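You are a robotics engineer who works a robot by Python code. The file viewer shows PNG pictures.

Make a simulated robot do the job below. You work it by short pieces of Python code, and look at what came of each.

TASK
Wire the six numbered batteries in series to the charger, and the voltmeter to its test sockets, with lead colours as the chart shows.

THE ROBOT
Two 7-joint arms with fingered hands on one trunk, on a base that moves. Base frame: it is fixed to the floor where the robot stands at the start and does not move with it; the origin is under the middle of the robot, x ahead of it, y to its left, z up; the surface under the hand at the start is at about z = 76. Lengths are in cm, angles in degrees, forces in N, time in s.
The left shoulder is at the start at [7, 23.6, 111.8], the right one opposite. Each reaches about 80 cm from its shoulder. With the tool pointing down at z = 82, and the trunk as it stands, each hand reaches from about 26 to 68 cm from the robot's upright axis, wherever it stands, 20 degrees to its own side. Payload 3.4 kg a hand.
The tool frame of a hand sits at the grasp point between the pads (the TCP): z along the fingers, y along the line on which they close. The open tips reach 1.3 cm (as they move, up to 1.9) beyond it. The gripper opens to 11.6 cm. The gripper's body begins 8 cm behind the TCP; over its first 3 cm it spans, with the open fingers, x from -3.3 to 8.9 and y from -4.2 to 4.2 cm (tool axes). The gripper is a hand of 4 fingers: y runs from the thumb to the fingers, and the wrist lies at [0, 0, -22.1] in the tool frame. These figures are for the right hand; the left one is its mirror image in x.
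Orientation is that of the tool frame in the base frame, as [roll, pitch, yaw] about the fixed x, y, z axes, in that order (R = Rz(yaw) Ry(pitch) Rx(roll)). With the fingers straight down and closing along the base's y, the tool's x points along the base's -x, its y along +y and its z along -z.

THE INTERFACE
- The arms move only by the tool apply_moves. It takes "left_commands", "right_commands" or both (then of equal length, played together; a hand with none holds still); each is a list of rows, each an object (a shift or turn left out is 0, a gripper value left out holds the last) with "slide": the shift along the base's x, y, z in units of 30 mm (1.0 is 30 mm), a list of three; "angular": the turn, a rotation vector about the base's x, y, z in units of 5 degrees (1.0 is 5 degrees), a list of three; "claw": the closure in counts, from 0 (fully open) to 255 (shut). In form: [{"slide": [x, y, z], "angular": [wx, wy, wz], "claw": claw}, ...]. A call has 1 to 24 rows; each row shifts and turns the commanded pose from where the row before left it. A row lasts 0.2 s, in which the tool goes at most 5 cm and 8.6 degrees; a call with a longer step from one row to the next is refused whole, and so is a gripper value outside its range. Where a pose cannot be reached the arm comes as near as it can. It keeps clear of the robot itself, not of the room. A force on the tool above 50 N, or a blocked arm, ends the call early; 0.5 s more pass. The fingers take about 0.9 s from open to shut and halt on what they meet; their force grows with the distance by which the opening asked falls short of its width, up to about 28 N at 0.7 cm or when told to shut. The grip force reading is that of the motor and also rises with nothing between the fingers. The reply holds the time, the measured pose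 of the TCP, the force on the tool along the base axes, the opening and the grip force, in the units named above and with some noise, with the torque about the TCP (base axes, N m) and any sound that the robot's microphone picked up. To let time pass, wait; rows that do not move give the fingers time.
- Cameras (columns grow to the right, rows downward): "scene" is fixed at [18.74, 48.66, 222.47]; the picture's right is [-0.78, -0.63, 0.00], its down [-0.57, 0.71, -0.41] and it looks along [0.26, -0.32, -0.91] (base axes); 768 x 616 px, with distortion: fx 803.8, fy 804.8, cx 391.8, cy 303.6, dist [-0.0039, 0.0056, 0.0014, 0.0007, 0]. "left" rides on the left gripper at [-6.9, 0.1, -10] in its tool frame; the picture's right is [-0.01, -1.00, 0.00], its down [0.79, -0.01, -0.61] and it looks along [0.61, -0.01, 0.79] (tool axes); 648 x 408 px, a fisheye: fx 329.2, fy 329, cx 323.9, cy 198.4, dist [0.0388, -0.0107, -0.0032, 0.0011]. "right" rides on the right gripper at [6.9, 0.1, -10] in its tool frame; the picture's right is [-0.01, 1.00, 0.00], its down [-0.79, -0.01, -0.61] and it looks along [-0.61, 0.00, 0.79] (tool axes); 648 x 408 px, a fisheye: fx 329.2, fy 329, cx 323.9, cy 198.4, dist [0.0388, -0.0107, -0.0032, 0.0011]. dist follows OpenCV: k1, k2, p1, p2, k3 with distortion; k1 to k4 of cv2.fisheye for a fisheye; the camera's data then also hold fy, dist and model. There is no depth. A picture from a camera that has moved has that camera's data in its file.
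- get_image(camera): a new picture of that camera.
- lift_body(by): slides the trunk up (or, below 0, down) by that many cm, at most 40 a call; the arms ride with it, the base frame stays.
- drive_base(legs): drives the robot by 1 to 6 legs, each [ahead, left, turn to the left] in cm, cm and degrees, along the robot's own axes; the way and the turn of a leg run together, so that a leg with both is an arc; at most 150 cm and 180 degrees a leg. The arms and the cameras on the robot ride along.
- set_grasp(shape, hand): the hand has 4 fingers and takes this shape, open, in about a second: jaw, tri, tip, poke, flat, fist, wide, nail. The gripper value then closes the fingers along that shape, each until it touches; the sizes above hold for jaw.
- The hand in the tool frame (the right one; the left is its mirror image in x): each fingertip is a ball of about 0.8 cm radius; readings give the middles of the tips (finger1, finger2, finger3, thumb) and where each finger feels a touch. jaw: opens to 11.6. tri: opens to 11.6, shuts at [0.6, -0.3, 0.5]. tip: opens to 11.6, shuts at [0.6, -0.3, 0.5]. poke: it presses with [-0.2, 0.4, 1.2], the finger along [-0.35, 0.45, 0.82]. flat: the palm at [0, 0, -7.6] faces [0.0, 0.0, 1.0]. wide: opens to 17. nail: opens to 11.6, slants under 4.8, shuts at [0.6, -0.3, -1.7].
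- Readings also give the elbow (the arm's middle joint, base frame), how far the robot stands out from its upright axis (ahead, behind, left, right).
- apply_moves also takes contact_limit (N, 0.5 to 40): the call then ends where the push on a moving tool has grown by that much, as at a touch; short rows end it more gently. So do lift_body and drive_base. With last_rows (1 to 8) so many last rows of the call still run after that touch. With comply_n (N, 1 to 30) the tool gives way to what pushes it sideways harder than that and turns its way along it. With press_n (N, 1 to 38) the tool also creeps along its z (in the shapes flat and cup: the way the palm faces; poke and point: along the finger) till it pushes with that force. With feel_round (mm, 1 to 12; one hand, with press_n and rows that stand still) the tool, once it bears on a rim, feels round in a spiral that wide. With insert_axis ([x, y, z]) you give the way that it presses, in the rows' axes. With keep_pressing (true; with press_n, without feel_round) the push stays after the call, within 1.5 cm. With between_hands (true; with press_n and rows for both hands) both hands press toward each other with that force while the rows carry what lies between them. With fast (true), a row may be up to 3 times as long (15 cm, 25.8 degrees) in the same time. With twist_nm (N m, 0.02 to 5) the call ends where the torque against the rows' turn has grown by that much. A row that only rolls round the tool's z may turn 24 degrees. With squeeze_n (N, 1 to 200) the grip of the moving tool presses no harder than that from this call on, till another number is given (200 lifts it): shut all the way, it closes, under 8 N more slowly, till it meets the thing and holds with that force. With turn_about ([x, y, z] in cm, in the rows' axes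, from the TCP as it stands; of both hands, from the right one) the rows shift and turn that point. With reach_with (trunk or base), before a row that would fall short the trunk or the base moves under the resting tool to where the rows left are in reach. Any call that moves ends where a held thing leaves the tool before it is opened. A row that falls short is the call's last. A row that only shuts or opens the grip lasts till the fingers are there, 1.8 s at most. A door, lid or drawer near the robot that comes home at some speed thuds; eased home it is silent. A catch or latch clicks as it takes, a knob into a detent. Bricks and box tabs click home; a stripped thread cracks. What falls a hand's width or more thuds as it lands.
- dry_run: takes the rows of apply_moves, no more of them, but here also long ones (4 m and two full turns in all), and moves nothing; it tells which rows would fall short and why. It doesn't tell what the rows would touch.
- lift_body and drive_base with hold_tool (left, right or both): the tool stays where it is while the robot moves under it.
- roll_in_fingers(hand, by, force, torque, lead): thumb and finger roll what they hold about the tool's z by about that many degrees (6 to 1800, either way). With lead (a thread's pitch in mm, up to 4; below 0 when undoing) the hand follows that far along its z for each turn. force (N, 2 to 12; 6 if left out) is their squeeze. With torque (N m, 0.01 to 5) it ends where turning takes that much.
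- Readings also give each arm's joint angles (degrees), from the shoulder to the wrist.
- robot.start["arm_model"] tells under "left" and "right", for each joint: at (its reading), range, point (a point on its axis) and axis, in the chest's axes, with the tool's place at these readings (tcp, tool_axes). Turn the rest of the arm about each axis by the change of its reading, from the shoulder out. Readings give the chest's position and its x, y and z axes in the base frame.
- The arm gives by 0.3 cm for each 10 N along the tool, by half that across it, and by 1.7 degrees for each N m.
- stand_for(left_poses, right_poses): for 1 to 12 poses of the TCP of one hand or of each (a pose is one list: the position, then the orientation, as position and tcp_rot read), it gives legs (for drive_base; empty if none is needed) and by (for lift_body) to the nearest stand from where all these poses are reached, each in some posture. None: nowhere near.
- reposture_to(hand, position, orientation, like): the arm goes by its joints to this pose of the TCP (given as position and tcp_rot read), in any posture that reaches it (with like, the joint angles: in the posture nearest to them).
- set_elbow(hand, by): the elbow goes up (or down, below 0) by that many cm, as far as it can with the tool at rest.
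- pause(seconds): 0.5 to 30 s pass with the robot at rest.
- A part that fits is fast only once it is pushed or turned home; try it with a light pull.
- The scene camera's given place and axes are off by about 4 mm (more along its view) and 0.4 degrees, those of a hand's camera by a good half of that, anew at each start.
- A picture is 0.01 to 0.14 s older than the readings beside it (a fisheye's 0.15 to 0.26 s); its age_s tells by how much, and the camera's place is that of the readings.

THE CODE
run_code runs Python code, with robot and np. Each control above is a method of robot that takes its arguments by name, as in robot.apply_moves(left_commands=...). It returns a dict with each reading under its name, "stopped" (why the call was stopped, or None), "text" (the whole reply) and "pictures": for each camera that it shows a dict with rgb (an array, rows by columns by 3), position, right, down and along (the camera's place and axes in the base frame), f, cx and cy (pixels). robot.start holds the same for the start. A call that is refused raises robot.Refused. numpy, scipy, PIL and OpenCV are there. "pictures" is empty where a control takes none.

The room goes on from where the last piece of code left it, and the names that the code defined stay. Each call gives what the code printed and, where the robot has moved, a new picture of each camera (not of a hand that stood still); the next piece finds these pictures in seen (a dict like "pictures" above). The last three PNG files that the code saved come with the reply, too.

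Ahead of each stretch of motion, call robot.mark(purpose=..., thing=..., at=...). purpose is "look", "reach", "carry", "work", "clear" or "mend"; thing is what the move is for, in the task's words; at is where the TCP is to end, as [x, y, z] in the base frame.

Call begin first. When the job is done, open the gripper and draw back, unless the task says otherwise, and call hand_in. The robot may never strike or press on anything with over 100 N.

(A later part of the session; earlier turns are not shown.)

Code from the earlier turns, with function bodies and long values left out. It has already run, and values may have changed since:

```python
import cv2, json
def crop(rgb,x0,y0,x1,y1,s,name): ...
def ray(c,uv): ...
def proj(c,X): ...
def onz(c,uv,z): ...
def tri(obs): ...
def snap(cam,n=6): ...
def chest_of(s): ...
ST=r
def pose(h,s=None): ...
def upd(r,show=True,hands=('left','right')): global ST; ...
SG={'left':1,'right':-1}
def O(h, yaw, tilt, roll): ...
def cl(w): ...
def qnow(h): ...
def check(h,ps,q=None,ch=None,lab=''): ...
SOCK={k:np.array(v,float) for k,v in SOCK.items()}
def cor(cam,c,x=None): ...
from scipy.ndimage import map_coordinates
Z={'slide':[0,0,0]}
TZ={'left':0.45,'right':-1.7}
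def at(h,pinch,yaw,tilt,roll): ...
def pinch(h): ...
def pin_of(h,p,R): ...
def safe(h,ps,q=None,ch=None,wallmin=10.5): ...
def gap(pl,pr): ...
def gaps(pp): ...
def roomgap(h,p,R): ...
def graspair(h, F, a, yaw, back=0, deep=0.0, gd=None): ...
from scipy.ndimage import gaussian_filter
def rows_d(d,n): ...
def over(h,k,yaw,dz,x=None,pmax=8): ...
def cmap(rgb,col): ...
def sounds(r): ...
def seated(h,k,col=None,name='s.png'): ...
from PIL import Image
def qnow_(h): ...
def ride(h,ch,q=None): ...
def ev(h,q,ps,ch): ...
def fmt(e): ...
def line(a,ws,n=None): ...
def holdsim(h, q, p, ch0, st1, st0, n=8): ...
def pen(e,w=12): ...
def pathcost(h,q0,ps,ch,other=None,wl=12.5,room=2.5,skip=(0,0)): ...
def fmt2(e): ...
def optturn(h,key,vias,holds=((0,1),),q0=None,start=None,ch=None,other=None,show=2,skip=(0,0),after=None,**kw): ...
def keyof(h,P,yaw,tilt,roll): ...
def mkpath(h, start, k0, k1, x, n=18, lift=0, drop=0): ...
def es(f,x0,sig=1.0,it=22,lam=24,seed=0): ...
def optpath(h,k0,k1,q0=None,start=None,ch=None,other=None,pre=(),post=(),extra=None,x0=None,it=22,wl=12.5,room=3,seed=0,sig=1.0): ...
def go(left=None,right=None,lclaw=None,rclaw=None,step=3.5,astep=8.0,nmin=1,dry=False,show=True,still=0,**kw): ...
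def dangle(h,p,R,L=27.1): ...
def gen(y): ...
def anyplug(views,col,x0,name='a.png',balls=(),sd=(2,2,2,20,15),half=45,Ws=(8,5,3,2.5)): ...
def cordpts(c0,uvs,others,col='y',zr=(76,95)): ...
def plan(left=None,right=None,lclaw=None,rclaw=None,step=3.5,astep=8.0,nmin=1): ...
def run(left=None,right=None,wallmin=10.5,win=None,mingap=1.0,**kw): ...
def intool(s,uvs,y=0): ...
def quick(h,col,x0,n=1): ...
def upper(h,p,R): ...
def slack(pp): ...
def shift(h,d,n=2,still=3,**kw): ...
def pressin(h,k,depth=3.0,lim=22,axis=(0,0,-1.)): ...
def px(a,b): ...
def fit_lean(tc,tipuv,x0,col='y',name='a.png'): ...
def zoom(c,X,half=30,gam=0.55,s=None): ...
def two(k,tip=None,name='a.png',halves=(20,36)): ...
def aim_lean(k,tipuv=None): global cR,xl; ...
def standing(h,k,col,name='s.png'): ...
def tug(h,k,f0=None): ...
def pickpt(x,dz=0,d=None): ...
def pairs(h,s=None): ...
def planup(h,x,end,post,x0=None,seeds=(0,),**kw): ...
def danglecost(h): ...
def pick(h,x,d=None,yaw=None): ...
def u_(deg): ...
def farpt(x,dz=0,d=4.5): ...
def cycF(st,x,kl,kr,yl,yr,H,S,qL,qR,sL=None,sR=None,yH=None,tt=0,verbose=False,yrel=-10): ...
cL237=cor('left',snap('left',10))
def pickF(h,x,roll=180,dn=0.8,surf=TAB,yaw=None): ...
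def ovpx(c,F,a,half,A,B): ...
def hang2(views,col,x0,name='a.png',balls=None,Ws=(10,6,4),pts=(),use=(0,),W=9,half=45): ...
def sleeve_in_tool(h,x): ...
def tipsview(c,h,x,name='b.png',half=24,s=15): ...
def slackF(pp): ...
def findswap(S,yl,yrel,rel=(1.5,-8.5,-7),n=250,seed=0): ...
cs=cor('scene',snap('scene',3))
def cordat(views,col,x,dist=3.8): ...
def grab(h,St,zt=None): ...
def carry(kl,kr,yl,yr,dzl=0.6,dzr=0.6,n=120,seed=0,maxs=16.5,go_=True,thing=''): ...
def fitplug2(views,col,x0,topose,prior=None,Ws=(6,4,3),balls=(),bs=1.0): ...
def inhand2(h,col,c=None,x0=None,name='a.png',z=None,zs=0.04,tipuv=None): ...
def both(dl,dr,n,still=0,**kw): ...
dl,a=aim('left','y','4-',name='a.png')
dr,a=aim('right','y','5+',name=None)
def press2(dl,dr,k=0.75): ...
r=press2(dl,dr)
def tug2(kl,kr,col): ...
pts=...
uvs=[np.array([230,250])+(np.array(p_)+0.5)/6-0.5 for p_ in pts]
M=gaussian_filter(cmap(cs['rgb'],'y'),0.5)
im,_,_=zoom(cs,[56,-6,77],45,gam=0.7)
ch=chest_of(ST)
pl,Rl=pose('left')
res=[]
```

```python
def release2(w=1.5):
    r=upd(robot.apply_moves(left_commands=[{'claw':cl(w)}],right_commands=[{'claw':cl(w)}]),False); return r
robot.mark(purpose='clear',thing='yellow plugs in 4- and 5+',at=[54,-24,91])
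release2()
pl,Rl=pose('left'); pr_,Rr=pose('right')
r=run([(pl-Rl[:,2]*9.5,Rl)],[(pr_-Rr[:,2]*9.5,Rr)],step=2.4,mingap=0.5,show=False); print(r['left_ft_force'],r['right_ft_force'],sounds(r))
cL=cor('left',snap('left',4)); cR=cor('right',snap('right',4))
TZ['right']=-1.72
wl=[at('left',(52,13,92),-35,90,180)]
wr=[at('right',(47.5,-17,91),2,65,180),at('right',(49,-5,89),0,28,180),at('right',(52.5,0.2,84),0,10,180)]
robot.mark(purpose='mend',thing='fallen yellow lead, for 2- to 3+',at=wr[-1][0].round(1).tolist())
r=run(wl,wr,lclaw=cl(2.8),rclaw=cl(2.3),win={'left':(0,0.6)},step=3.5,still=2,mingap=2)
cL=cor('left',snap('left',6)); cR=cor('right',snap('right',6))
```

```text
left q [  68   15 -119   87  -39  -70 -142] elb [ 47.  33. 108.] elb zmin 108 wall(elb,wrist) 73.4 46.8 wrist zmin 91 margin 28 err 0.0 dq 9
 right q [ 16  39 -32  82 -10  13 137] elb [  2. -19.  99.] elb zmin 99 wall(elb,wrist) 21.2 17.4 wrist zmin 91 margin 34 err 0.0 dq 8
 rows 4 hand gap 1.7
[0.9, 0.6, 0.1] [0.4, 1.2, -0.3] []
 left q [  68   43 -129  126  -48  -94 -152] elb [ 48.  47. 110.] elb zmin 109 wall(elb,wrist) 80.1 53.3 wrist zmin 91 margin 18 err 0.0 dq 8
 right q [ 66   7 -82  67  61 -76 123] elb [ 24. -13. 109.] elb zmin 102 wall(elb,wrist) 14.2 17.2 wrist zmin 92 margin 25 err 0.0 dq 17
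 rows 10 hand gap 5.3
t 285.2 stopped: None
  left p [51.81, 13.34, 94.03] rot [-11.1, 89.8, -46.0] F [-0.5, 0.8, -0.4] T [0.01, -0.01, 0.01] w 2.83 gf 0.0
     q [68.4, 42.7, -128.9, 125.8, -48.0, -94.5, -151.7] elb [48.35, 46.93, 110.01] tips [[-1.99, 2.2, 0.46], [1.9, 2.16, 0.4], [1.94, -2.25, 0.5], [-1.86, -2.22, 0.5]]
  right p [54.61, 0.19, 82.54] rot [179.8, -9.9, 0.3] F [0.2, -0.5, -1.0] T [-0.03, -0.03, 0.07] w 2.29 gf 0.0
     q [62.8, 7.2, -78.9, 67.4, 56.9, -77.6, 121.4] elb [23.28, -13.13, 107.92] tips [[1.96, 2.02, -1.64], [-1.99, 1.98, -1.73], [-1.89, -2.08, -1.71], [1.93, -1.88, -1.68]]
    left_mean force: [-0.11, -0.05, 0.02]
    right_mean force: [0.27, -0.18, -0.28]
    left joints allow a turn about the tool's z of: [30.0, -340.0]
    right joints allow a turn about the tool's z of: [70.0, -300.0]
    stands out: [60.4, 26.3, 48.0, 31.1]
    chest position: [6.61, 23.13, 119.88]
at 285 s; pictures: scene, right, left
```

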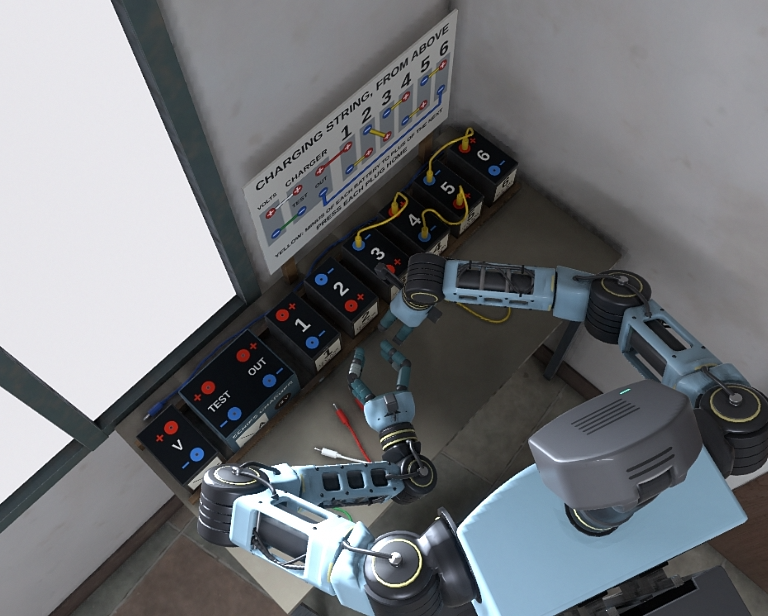

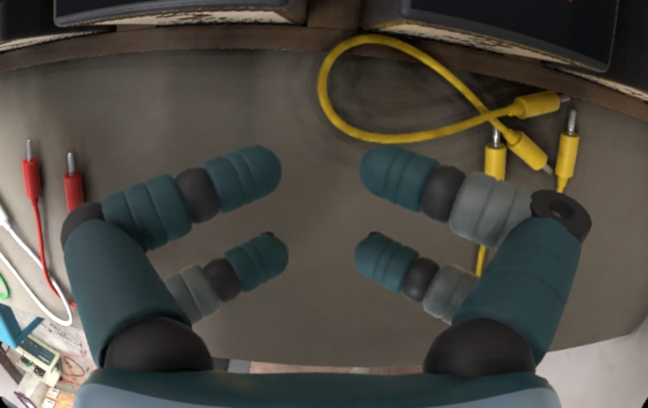

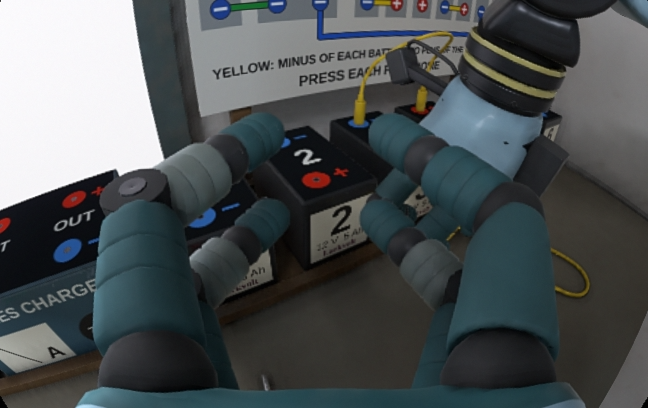

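```python
def ridge(c,col,uv,r=5):
    M=gaussian_filter(cmap(c['rgb'],col),1.5); x,y=int(uv[0]),int(uv[1]); H_=[gaussian_filter(M[y-12:y+13,x-12:x+13],1.0,order=o)[12,12] for o in ((0,2),(1,1),(2,0))]
    w,V=np.linalg.eigh([[H_[0],H_[1]],[H_[1],H_[2]]]); n=V[:,0]; t=np.arange(-r,r,0.1); v=map_coordinates(M,(np.array(uv)+t[:,None]*n).T[::-1],order=1); v=np.maximum(v-v.max()*0.6,0); return np.array(uv)+n*(t@v/v.sum())
M=gaussian_filter(cmap(cL237['rgb'],'y'),0.7); M2=gaussian_filter(cmap(cs['rgb'],'y'),0.5)
for uv in [(400,45),(375,39),(350,44),(332,58),(324,75),(323,92),(328,110),(340,125),(360,135),(390,139),(430,134),(470,123)]:
    uv=ridge(cR,'y',uv); zs=np.arange(76.1,81,0.03); X=np.array([onz(cR,uv,z) for z in zs]); o=[]
    for c_,m in ((cL237,M),(cs,M2)):
        v=map_coordinates(m,proj(c_,X).T[::-1],order=1); o.append([(X[i].round(2).tolist(),int(v[i])) for i in range(1,len(v)-1) if v[i]>v[i-1] and v[i]>=v[i+1] and v[i]>20])
    print(uv.round(1),o)
```

```text
[399.9  45.2] [[([59.63, -3.31, 77.72], 39)], [([59.63, -3.5, 76.88], 37)]]
[375.   39.2] [[([59.85, -2.1, 77.84], 37)], [([59.86, -2.17, 77.39], 46)]]
[349.6  43.2] [[([59.63, -0.92, 78.05], 36)], [([59.63, -0.97, 77.39], 36)]]
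[331.   57.1] [[([58.9, -0.12, 76.31], 49), ([58.99, -0.07, 78.38], 45)], [([59.02, -0.06, 78.95], 37)]]
[322.7  74.7] [[([58.14, 0.29, 77.84], 50), ([58.16, 0.29, 78.05], 49), ([58.24, 0.29, 78.89], 40), ([58.3, 0.29, 79.46], 45)], [([58.14, 0.29, 77.84], 34)]]
[321.9  92.1] [[([57.36, 0.33, 78.2], 48)], [([57.4, 0.33, 78.47], 37)]]
[327.8 110.1] [[([56.61, 0.06, 78.68], 58)], [([56.52, 0.06, 78.29], 41)]]
[340.4 124.4] [[([55.97, -0.51, 78.83], 55)], [([55.91, -0.52, 78.62], 54)]]
[360.2 134.4] [[([55.53, -1.42, 78.95], 64)], [([55.43, -1.46, 78.59], 59)]]
[390.  138.9] [[([55.32, -2.84, 78.89], 50)], [([55.28, -2.87, 78.74], 48)]]
[430.1 134.5] [[([55.54, -4.84, 78.71], 56)], [([55.42, -4.98, 78.29], 46)]]
[469.9 122.8] [[([56.11, -7.08, 78.23], 59), ([56.34, -6.6, 79.22], 61)], [([55.99, -7.34, 77.69], 42), ([56.6, -6.08, 80.3], 39)]]
at 285 s; pictures: none, as the robot has not moved
```

```python
A=np.array([57.0,0.22,78.5]); R=O('right',8,15,180); w=(A-R@np.array([1.9,0,-1.8]),R); print(w[0],roomgap('right',*w))
r=run(None,[(w[0]+[0,0,3],R),w],step=1.6,astep=4,still=2); print(r['right_mean force'])
c=snap('right',6); cR=cor('right',c); p_,R_=pose('right'); im,f_,g=zoom(cR,p_+R_@[1.9,0,-1.75],60,gam=0.8)
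for X,colr in ((p_+R_@[1.9,0,-1.75],(0,255,0)),([57.36,0.33,78.3],(255,0,255)),([56.6,0.06,78.55],(255,0,255)),([55.95,-0.5,78.75],(255,0,255)),([58.15,0.29,78.0],(255,0,255))): cv2.drawMarker(im,tuple(int(v) for v in g(proj(cR,X))),colr,0,12,1)
Image.fromarray(im).save('a.png')
```

```text
[55.64  0.03 76.27] 0.4392135625072967
 right q [ 58   6 -82  60  54 -64 111] elb [ 22. -12. 105.] elb zmin 105 wall(elb,wrist) 29.2 43.8 wrist zmin 98 margin 29 err 0.0 dq 4
 rows 5 hand gap 5.5
t 286.8 stopped: None
  right p [55.48, 0.15, 76.54] rot [-179.8, -15.3, 7.9] F [-0.2, 0.0, -0.1] T [-0.01, 0.01, 0.01] w 2.29 gf 0.0
     q [57.1, 6.4, -80.5, 60.7, 53.2, -64.2, 111.0] elb [22.17, -11.6, 105.15] tips [[1.96, 2.02, -1.64], [-1.99, 1.98, -1.73], [-1.89, -2.08, -1.71], [1.93, -1.88, -1.68]]
    left_mean force: [0.16, -0.02, -0.03]
    right_mean force: [0.62, -0.06, -0.32]
    right joints allow a turn about the tool's z of: [80.0, -290.0]
    stands out: [60.0, 26.3, 48.0, 30.8]
    chest position: [6.6, 23.14, 119.88]
[0.62, -0.06, -0.32]
at 287 s; pictures: scene, right, a.png
```

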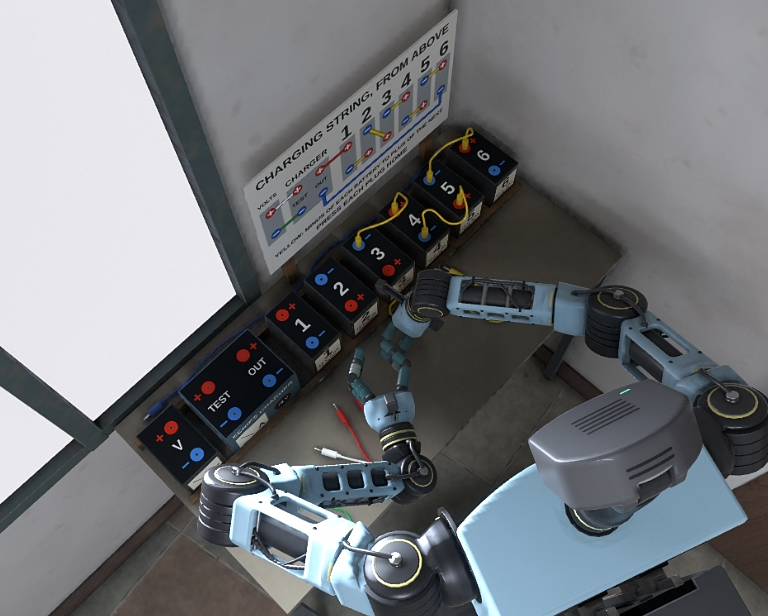

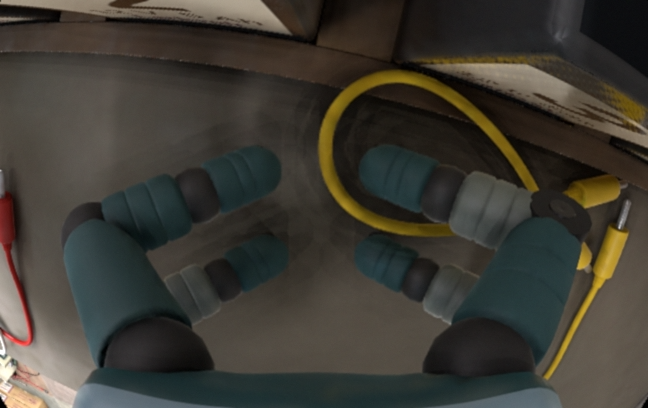

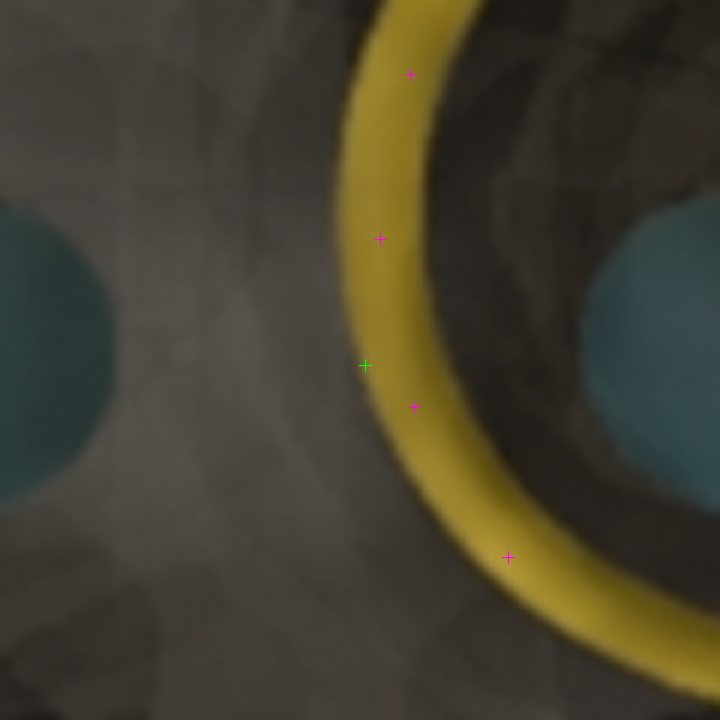

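```python
r=upd(robot.apply_moves(right_commands=rows_d([0.15,-0.15,-0.28],1)+[{'claw':255}]+[Z]*3,squeeze_n=12),False); print(pairs('right'),r['right_fingertips'],r.get('right_touch'))
r=upd(robot.apply_moves(right_commands=rows_d([-1,0,4],4)),False); print(pairs('right'),r['right_fingertips'])
c=snap('right',4); crop(c['rgb'],250,90,420,290,4,'a.png')
```

```text
(0.92, 1.75) [[1.89, 0.9, -1.75], [-1.86, 0.45, -1.58], [-1.91, -0.47, -1.64], [1.93, -0.85, -1.74]] None
(0.94, 1.59) [[1.89, 0.9, -1.75], [-1.86, 0.47, -1.76], [-1.91, -0.47, -1.64], [1.94, -0.69, -1.72]]
at 290 s; pictures: scene, right, a.png
```

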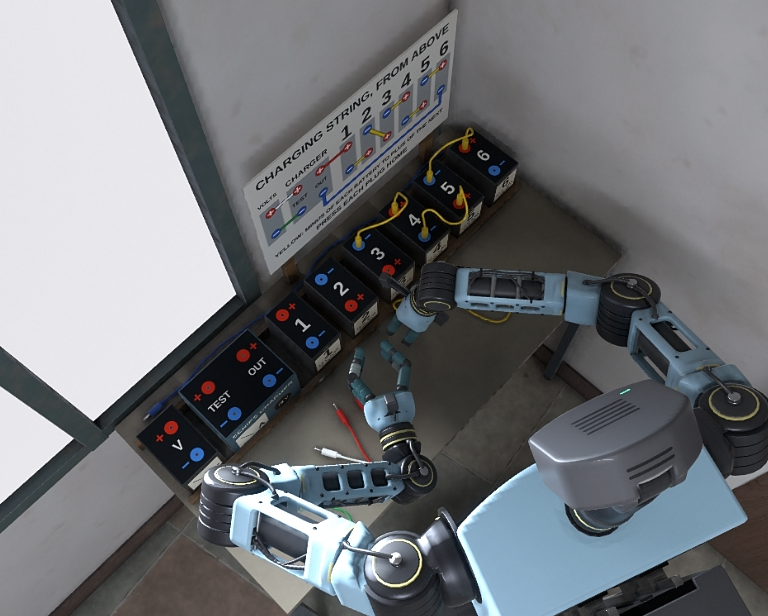

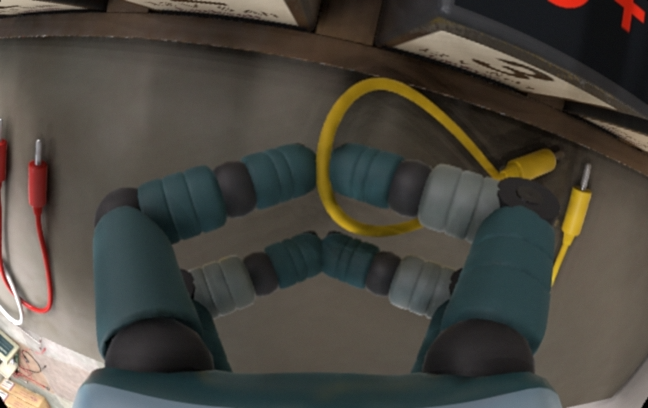

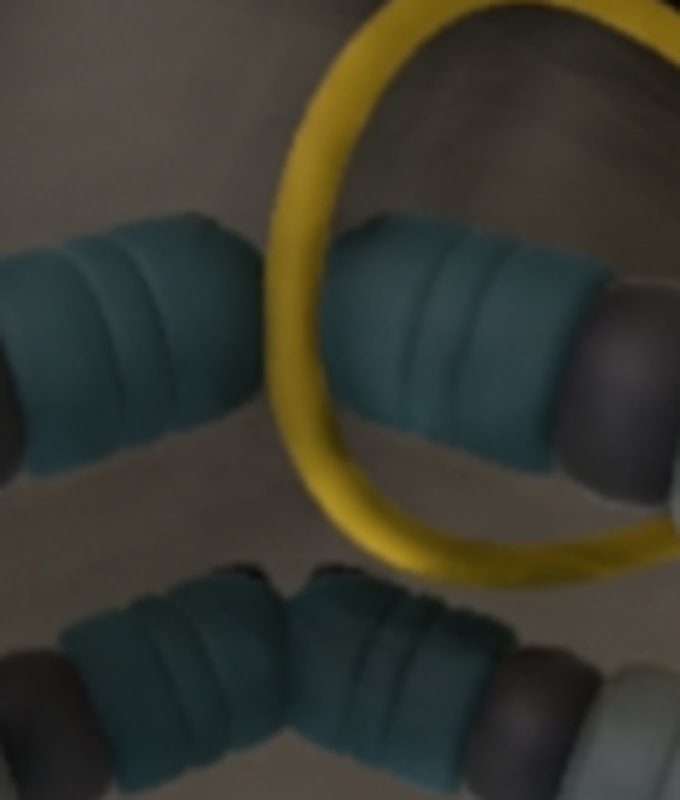

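```python
def near(h,A,yaw,tilt): R=O(h,yaw,tilt,180); return np.array(A,float)-R@np.array([-1.9*SG[h],0,TZ[h]]),R
r=run(None,[near('right',(54,-2.5,92),8,15),near('right',(52,-1,105),8,18)],step=2.2,still=5); print(pairs('right'),sounds(r))
cL=cor('left',snap('left',4)); cR=cor('right',snap('right',4)); cs=cor('scene',snap('scene',4))
Image.fromarray((255*(cL['rgb']/255.)**0.7).astype(np.uint8)).resize((1296,816),Image.LANCZOS).save('l.png')
```

```text
right q [ 76  23 -67  98  69 -94 123] elb [ 21. -20. 115.] elb zmin 107 wall(elb,wrist) 22.0 40.6 wrist zmin 102 margin 21 err 0.0 dq 4
 rows 11 hand gap 5.3
t 293.3 stopped: None
  right p [50.56, -1.32, 102.63] rot [179.8, -17.7, 7.9] F [0.6, 0.3, -0.7] T [-0.01, -0.02, -0.03] w 0.0 gf 12.2
     q [76.1, 22.4, -67.1, 98.0, 68.5, -94.1, 123.6] elb [20.95, -19.87, 114.46] tips [[1.89, 0.9, -1.75], [-1.86, 0.47, -1.76], [-1.91, -0.47, -1.64], [1.94, -0.69, -1.72]]
    left_mean force: [0.23, 0.08, -0.11]
    right_mean force: [-0.14, 0.12, -0.03]
    right joints allow a turn about the tool's z of: [50.0, -300.0]
    stands out: [55.8, 26.3, 47.9, 38.4]
    chest position: [6.59, 23.12, 119.86]
(0.94, 1.59) []
at 294 s; pictures: scene, right, l.png
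```

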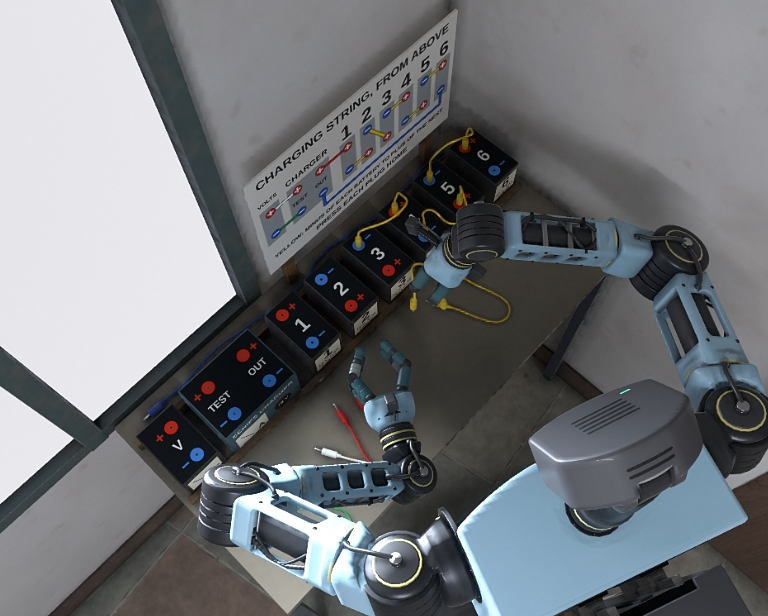

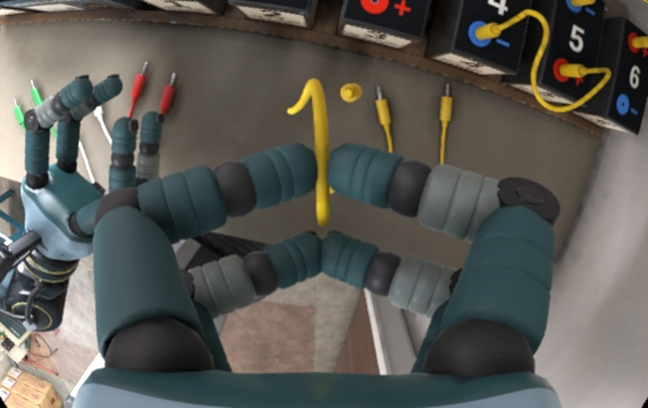

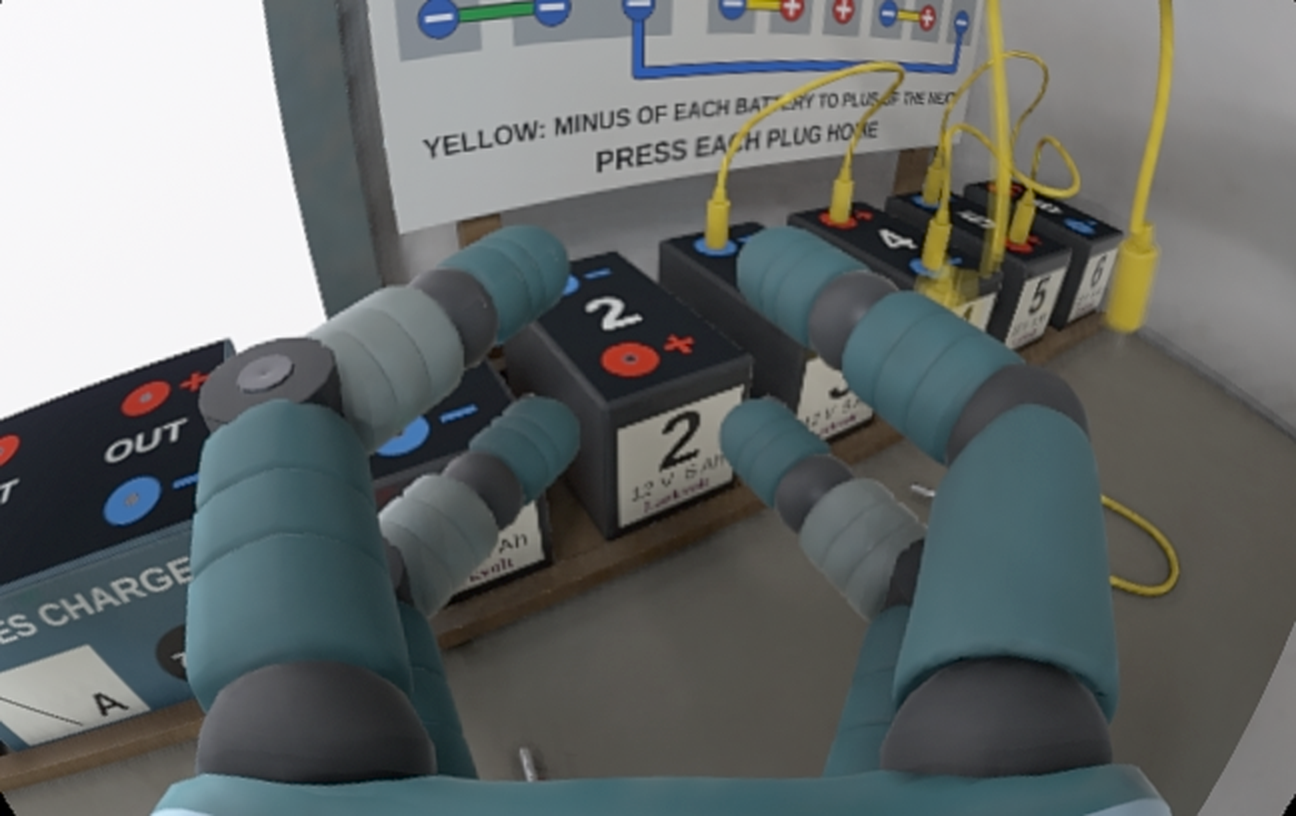

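```python
import inspect
cL=snap('left',4); cR=snap('right',4); cs=snap('scene',2)
Image.fromarray(cL['rgb']).resize((1296,816)).save('a.png'); Image.fromarray(cR['rgb']).resize((1296,816)).save('b.png'); Image.fromarray(cs['rgb']).resize((1536,1232)).save('c.png')
```

```text
at 295 s; pictures: a.png, b.png, c.png
```

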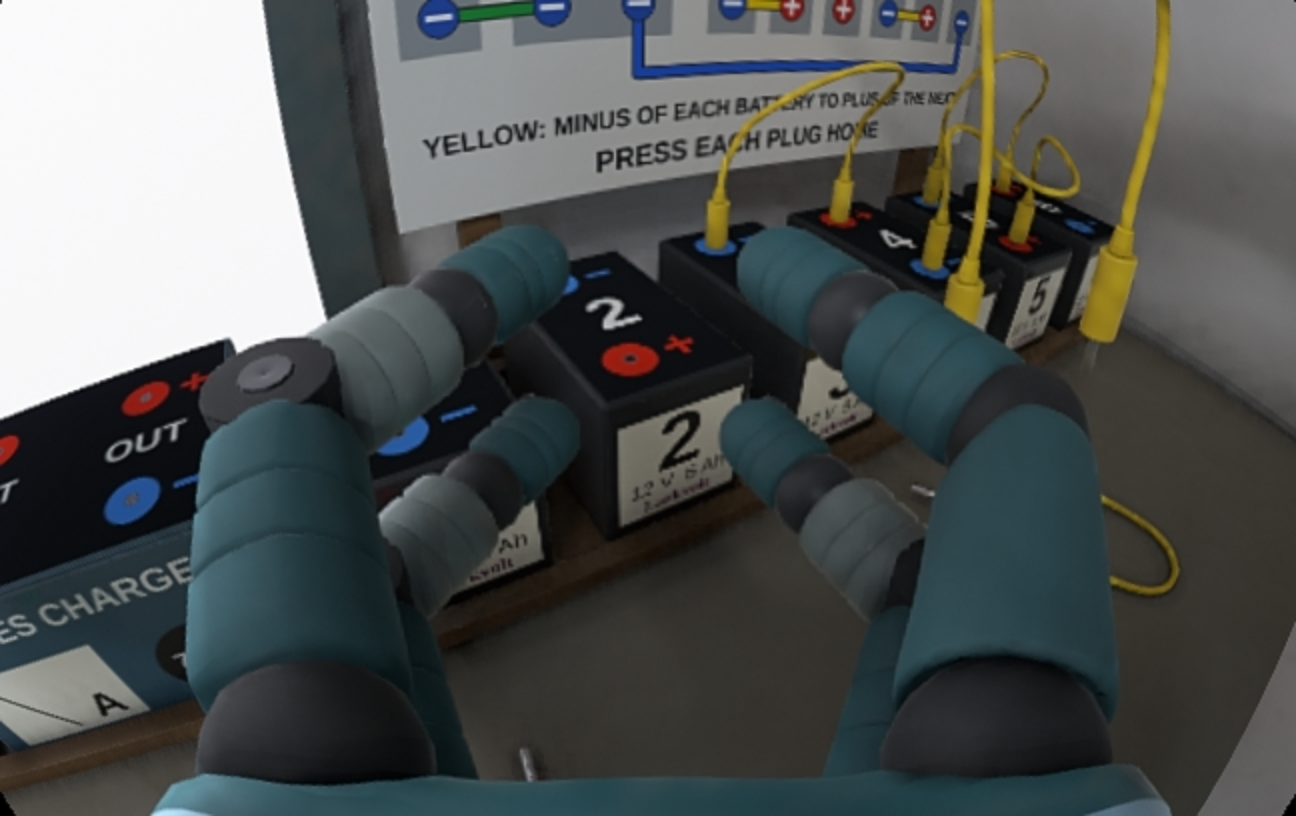

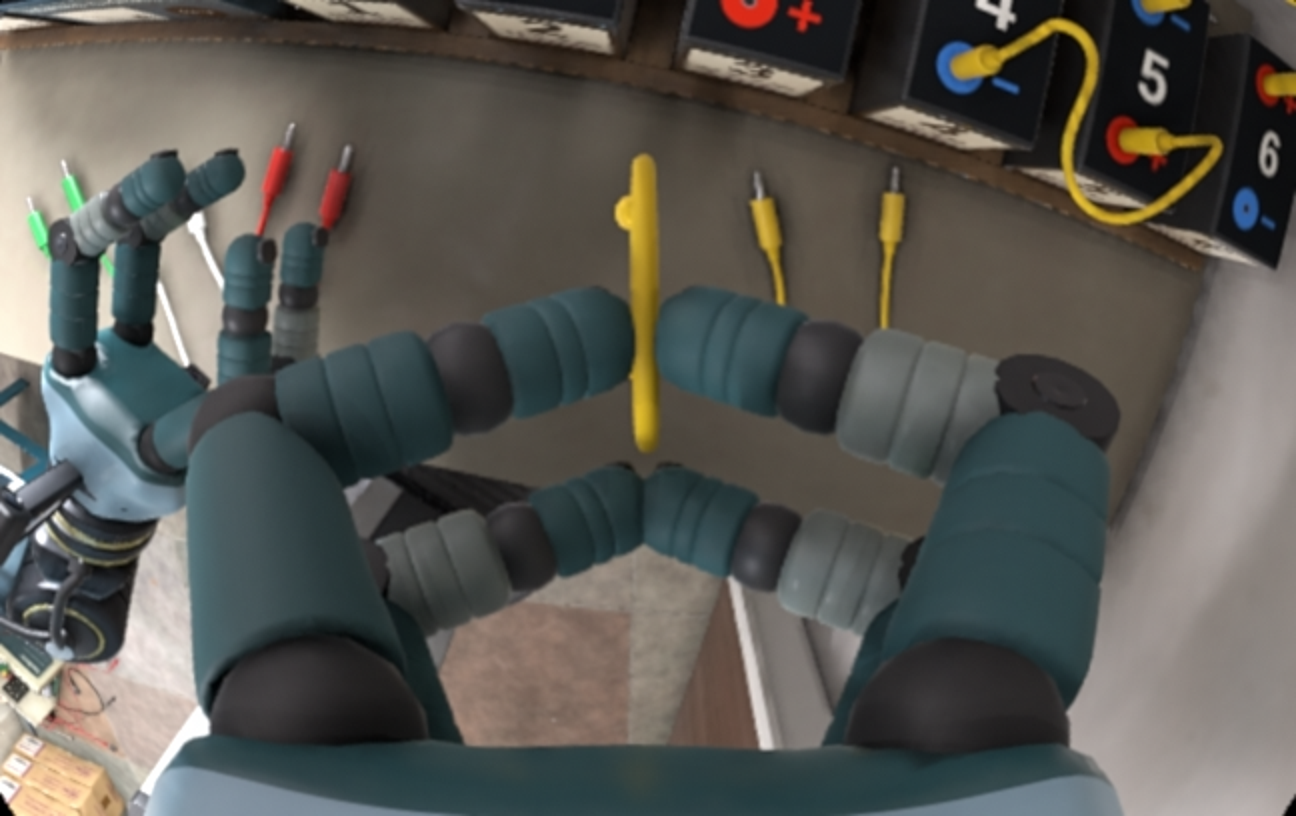

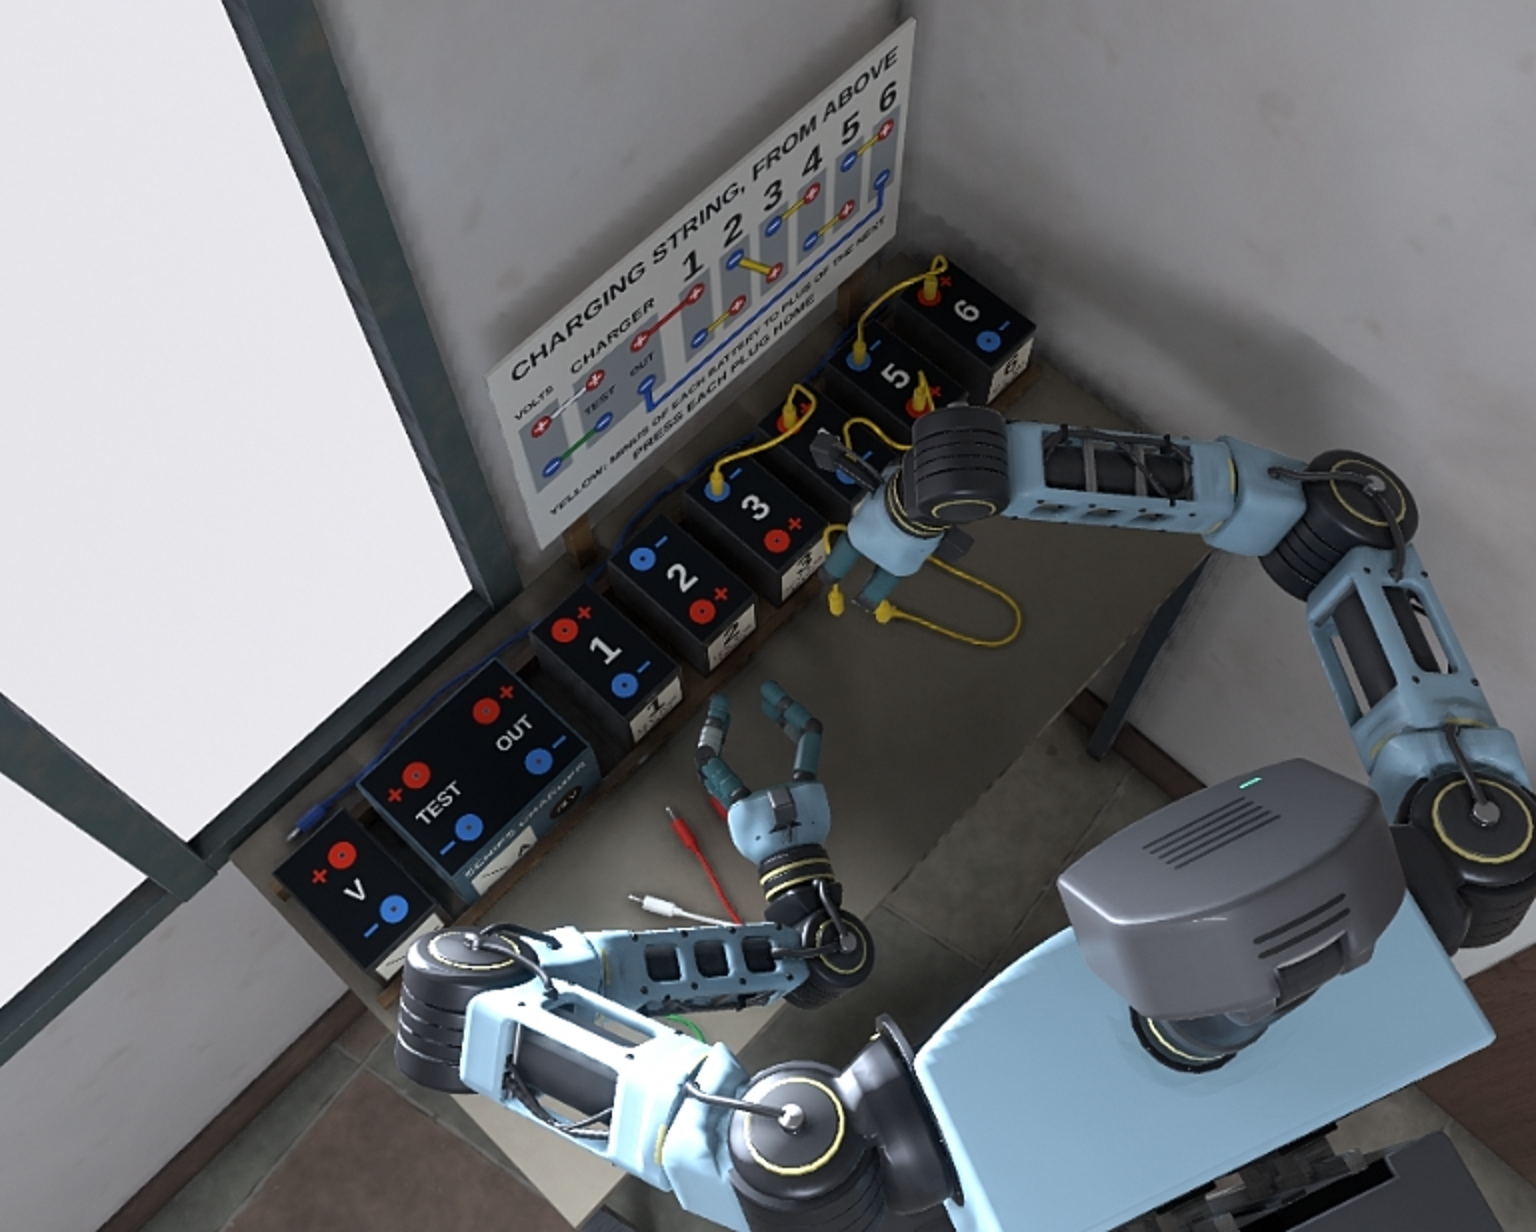

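```python
cL=cor('left',snap('left',2)); cR=cor('right',snap('right',2)); cs=cor('scene',snap('scene',2))
crop(cL['rgb'],440,90,600,200,7,'a.png'); crop(cs['rgb'],395,250,475,330,10,'b.png'); crop(cR['rgb'],280,60,360,240,6,'c.png')
print(pose('left')[0],pose('right')[0],pinch('left'),ST['right_fingertips'],ST.get('right_touch'))
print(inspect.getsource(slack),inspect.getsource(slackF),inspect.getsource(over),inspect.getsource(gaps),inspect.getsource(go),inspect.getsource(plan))
```

```text
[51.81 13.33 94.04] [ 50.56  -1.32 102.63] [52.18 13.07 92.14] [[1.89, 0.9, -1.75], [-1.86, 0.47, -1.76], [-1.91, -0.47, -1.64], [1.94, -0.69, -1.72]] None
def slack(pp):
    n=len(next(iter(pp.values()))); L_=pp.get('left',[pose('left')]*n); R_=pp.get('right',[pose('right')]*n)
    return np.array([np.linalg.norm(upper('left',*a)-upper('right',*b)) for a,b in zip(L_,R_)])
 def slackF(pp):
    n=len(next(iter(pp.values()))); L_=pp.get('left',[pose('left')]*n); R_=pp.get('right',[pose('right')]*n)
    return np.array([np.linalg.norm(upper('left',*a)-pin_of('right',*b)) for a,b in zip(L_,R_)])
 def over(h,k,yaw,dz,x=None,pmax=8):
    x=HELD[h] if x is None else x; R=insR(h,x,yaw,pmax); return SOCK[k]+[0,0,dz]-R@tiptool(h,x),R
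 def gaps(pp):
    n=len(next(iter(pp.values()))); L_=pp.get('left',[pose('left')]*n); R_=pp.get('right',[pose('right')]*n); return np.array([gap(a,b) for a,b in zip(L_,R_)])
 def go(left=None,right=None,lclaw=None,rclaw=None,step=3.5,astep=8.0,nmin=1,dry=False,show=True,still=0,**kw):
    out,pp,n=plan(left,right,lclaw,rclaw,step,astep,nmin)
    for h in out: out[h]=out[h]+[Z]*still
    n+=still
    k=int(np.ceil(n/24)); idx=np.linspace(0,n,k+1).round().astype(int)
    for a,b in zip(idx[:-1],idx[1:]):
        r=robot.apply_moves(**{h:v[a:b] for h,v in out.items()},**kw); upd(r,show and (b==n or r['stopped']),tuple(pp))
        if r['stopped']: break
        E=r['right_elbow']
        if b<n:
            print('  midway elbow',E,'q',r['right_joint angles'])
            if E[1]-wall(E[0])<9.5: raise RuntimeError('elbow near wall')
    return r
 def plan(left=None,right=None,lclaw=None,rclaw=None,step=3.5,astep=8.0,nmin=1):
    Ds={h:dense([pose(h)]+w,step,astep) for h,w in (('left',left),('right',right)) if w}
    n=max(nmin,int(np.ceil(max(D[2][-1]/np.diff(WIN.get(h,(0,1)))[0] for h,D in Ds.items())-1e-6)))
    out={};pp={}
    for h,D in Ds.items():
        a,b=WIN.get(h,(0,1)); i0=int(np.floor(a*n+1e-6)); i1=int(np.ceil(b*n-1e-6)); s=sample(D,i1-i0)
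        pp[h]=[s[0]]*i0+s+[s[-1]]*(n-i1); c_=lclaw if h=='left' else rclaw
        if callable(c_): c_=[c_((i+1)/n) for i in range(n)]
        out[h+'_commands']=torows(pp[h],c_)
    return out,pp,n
at 295 s; pictures: a.png, b.png, c.png
```

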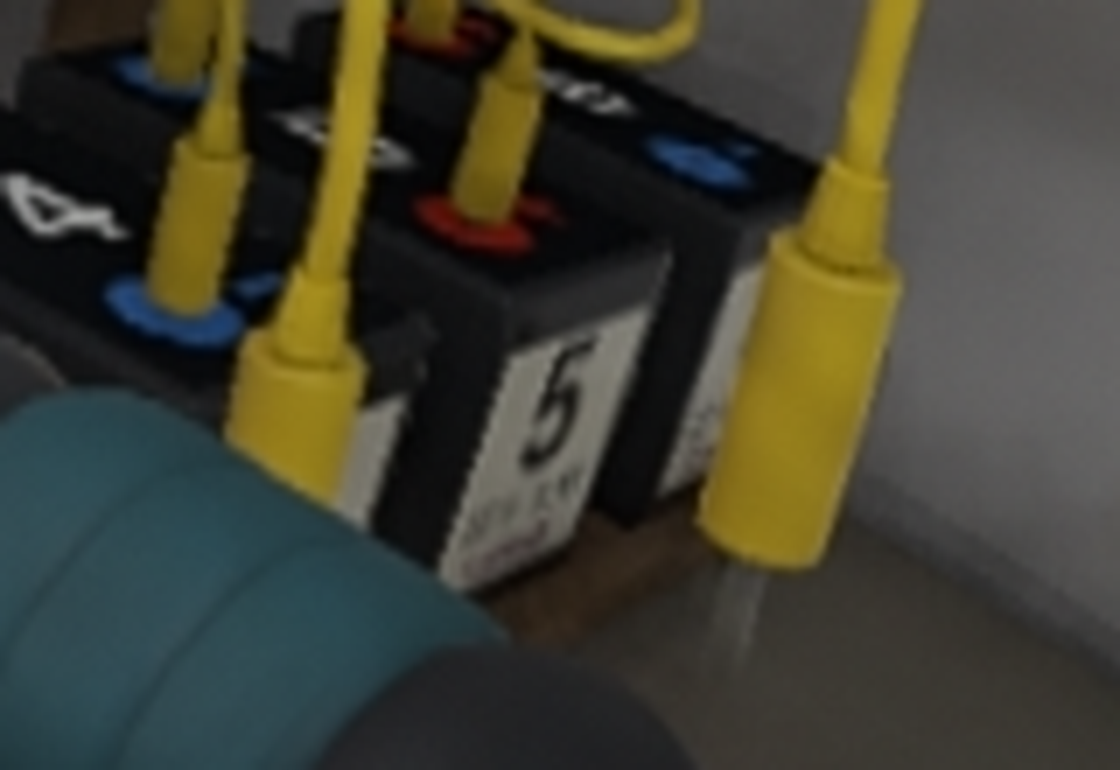

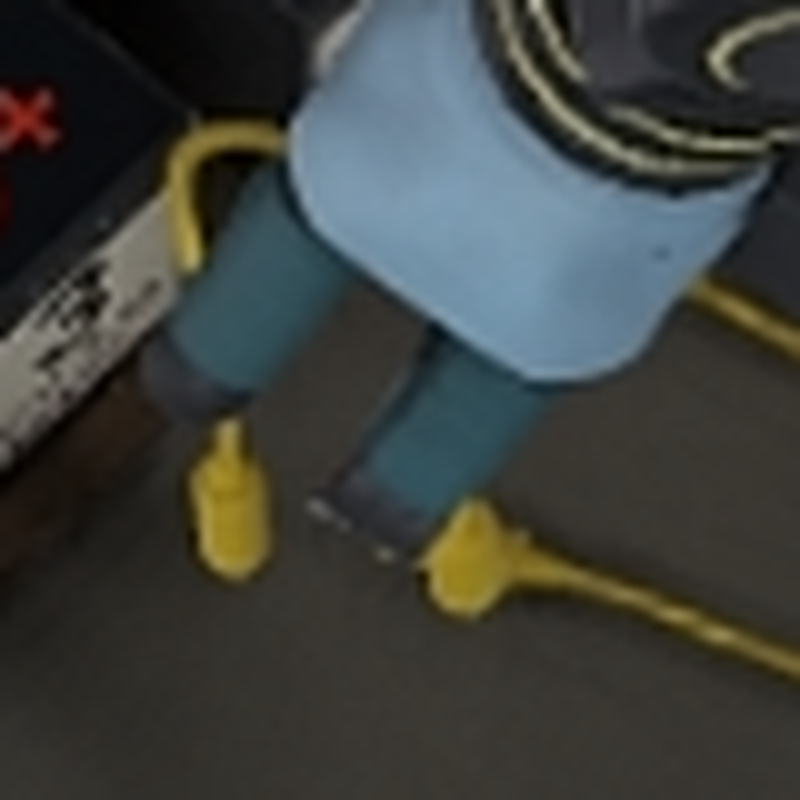

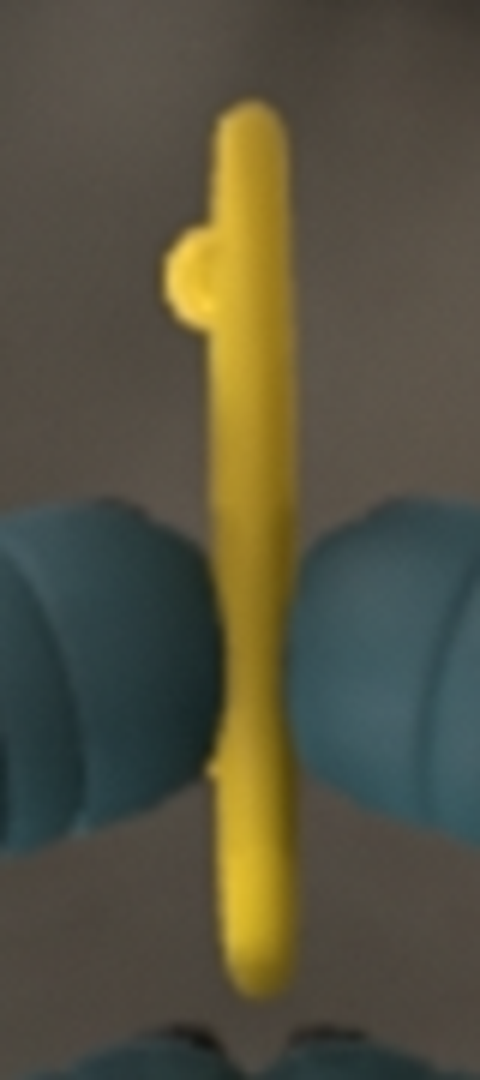

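```python
L=lambda a,b:np.array([440+(a+.5)/7-.5,90+(b+.5)/7-.5]); S=lambda a,b:np.array([395+(a+.5)/10-.5,250+(b+.5)/10-.5]); Rr=lambda a,b:np.array([280+(a+.5)/6-.5,60+(b+.5)/6-.5])
print('A rear',tri([(cL,L(303,352)),(cs,S(228,485)),(cR,Rr(215,278))]))
print('B rear',tri([(cL,L(836,260)),(cs,S(470,555)),(cR,Rr(262,770))]),tri([(cL,L(836,260)),(cs,S(470,555))]))
print('B face',tri([(cL,L(762,545)),(cs,S(465,585))]))
for v in [(900,0)]: print(ray(cL,L(*v)))
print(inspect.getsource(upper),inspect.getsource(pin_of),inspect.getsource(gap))
```

```text
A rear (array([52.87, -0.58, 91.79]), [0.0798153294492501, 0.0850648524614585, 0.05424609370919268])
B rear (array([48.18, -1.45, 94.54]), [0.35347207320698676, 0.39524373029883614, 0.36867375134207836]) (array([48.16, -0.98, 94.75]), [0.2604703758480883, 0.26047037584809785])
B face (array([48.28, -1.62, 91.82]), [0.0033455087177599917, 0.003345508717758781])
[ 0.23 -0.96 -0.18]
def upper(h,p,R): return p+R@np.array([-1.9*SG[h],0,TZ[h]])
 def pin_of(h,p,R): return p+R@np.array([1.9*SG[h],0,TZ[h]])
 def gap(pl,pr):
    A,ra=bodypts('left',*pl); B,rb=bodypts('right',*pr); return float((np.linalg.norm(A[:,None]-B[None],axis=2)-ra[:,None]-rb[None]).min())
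at 295 s; pictures: none, as the robot has not moved
```

```python
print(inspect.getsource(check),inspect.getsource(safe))
FB=np.array([48.28,-1.62,91.82]); aB=np.array([0.0,-0.02,-1]); aB/=np.linalg.norm(aB)
for yaw in (-42,-50,-58):
    e0=graspair('left',FB,aB,yaw,back=3.5); e1=graspair('left',FB,aB,yaw)
    out,pp,n=plan([e0,e1],None); print(yaw,n,gaps(pp).round(1)); safe('left',pp['left'],wallmin=10.5)
```

```text
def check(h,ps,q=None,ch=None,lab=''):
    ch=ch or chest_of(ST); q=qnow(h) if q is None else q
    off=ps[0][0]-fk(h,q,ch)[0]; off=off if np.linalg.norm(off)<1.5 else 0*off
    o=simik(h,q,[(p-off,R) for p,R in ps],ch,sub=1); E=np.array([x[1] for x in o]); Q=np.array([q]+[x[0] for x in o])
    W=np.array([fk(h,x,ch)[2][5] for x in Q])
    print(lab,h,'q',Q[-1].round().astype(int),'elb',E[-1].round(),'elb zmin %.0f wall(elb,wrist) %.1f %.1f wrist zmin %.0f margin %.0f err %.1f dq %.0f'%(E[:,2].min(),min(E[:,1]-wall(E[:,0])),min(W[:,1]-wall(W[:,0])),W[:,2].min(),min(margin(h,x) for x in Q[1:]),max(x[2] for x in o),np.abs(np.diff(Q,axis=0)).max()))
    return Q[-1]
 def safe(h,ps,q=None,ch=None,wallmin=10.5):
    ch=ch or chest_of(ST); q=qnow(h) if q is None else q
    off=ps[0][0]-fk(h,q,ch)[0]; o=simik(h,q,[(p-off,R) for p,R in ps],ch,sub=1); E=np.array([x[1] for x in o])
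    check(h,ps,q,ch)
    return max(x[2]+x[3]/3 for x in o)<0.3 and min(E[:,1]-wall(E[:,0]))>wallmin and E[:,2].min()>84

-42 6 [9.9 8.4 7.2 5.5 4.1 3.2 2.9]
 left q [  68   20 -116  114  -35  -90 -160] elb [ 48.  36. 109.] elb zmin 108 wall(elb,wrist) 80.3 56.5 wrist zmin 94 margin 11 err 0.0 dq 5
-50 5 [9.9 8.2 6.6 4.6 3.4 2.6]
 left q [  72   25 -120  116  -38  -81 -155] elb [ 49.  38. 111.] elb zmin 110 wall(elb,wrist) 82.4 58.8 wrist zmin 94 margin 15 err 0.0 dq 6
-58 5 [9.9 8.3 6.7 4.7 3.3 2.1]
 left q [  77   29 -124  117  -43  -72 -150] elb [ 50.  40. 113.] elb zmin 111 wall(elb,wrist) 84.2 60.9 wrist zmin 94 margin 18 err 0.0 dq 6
at 295 s; pictures: none, as the robot has not moved
```

```python
e0=graspair('left',FB,aB,-50,back=3.5)
robot.mark(purpose='reach',thing='plug of the yellow lead for battery 2 minus',at=graspair('left',FB,aB,-50)[0].round(1).tolist())
r=run([e0],None,step=2.8,astep=6,still=2)
cL=cor('left',snap('left',4)); cR=cor('right',snap('right',2)); cs=cor('scene',snap('scene',4))
x=hang2([cL,cs],'y',[*FB,0,-1]); St=sleeve_in_tool('left',x)
```

```text
left q [  71   27 -122  122  -42  -86 -157] elb [ 49.  39. 110.] elb zmin 110 wall(elb,wrist) 83.6 61.3 wrist zmin 94 margin 15 err 0.0 dq 3
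 rows 5 hand gap 3.4
t 297.0 stopped: None
  left p [45.4, 1.54, 97.02] rot [-29.0, 88.8, -78.9] F [1.0, 0.1, 0.3] T [-0.01, -0.01, 0.01] w 2.83 gf 0.0
     q [70.4, 27.3, -122.5, 122.0, -42.4, -86.5, -157.0] elb [49.17, 39.36, 109.92] tips [[-1.99, 2.2, 0.46], [1.9, 2.16, 0.4], [1.94, -2.25, 0.5], [-1.86, -2.22, 0.5]]
    left_mean force: [0.05, -0.71, 0.1]
    right_mean force: [0.12, 0.3, 0.13]
    left joints allow a turn about the tool's z of: [40.0, -360.0]
    stands out: [55.7, 26.3, 41.0, 38.4]
    chest position: [6.59, 23.09, 119.9]
hanging face [48.31 -1.86 91.71] lean [-6.2 -1.6] sleeve [48.69 -1.76 95.24] n [38, 26] rms 0.52 ['rear -0.2 q 0.21 pin [ 0.  -0.8] q 1.9']
left sleeve in tool [1.86 0.41 4.61] upper pair: cord line at [-1.92  0.75  4.87]
at 297 s; pictures: scene, left, a.png
```

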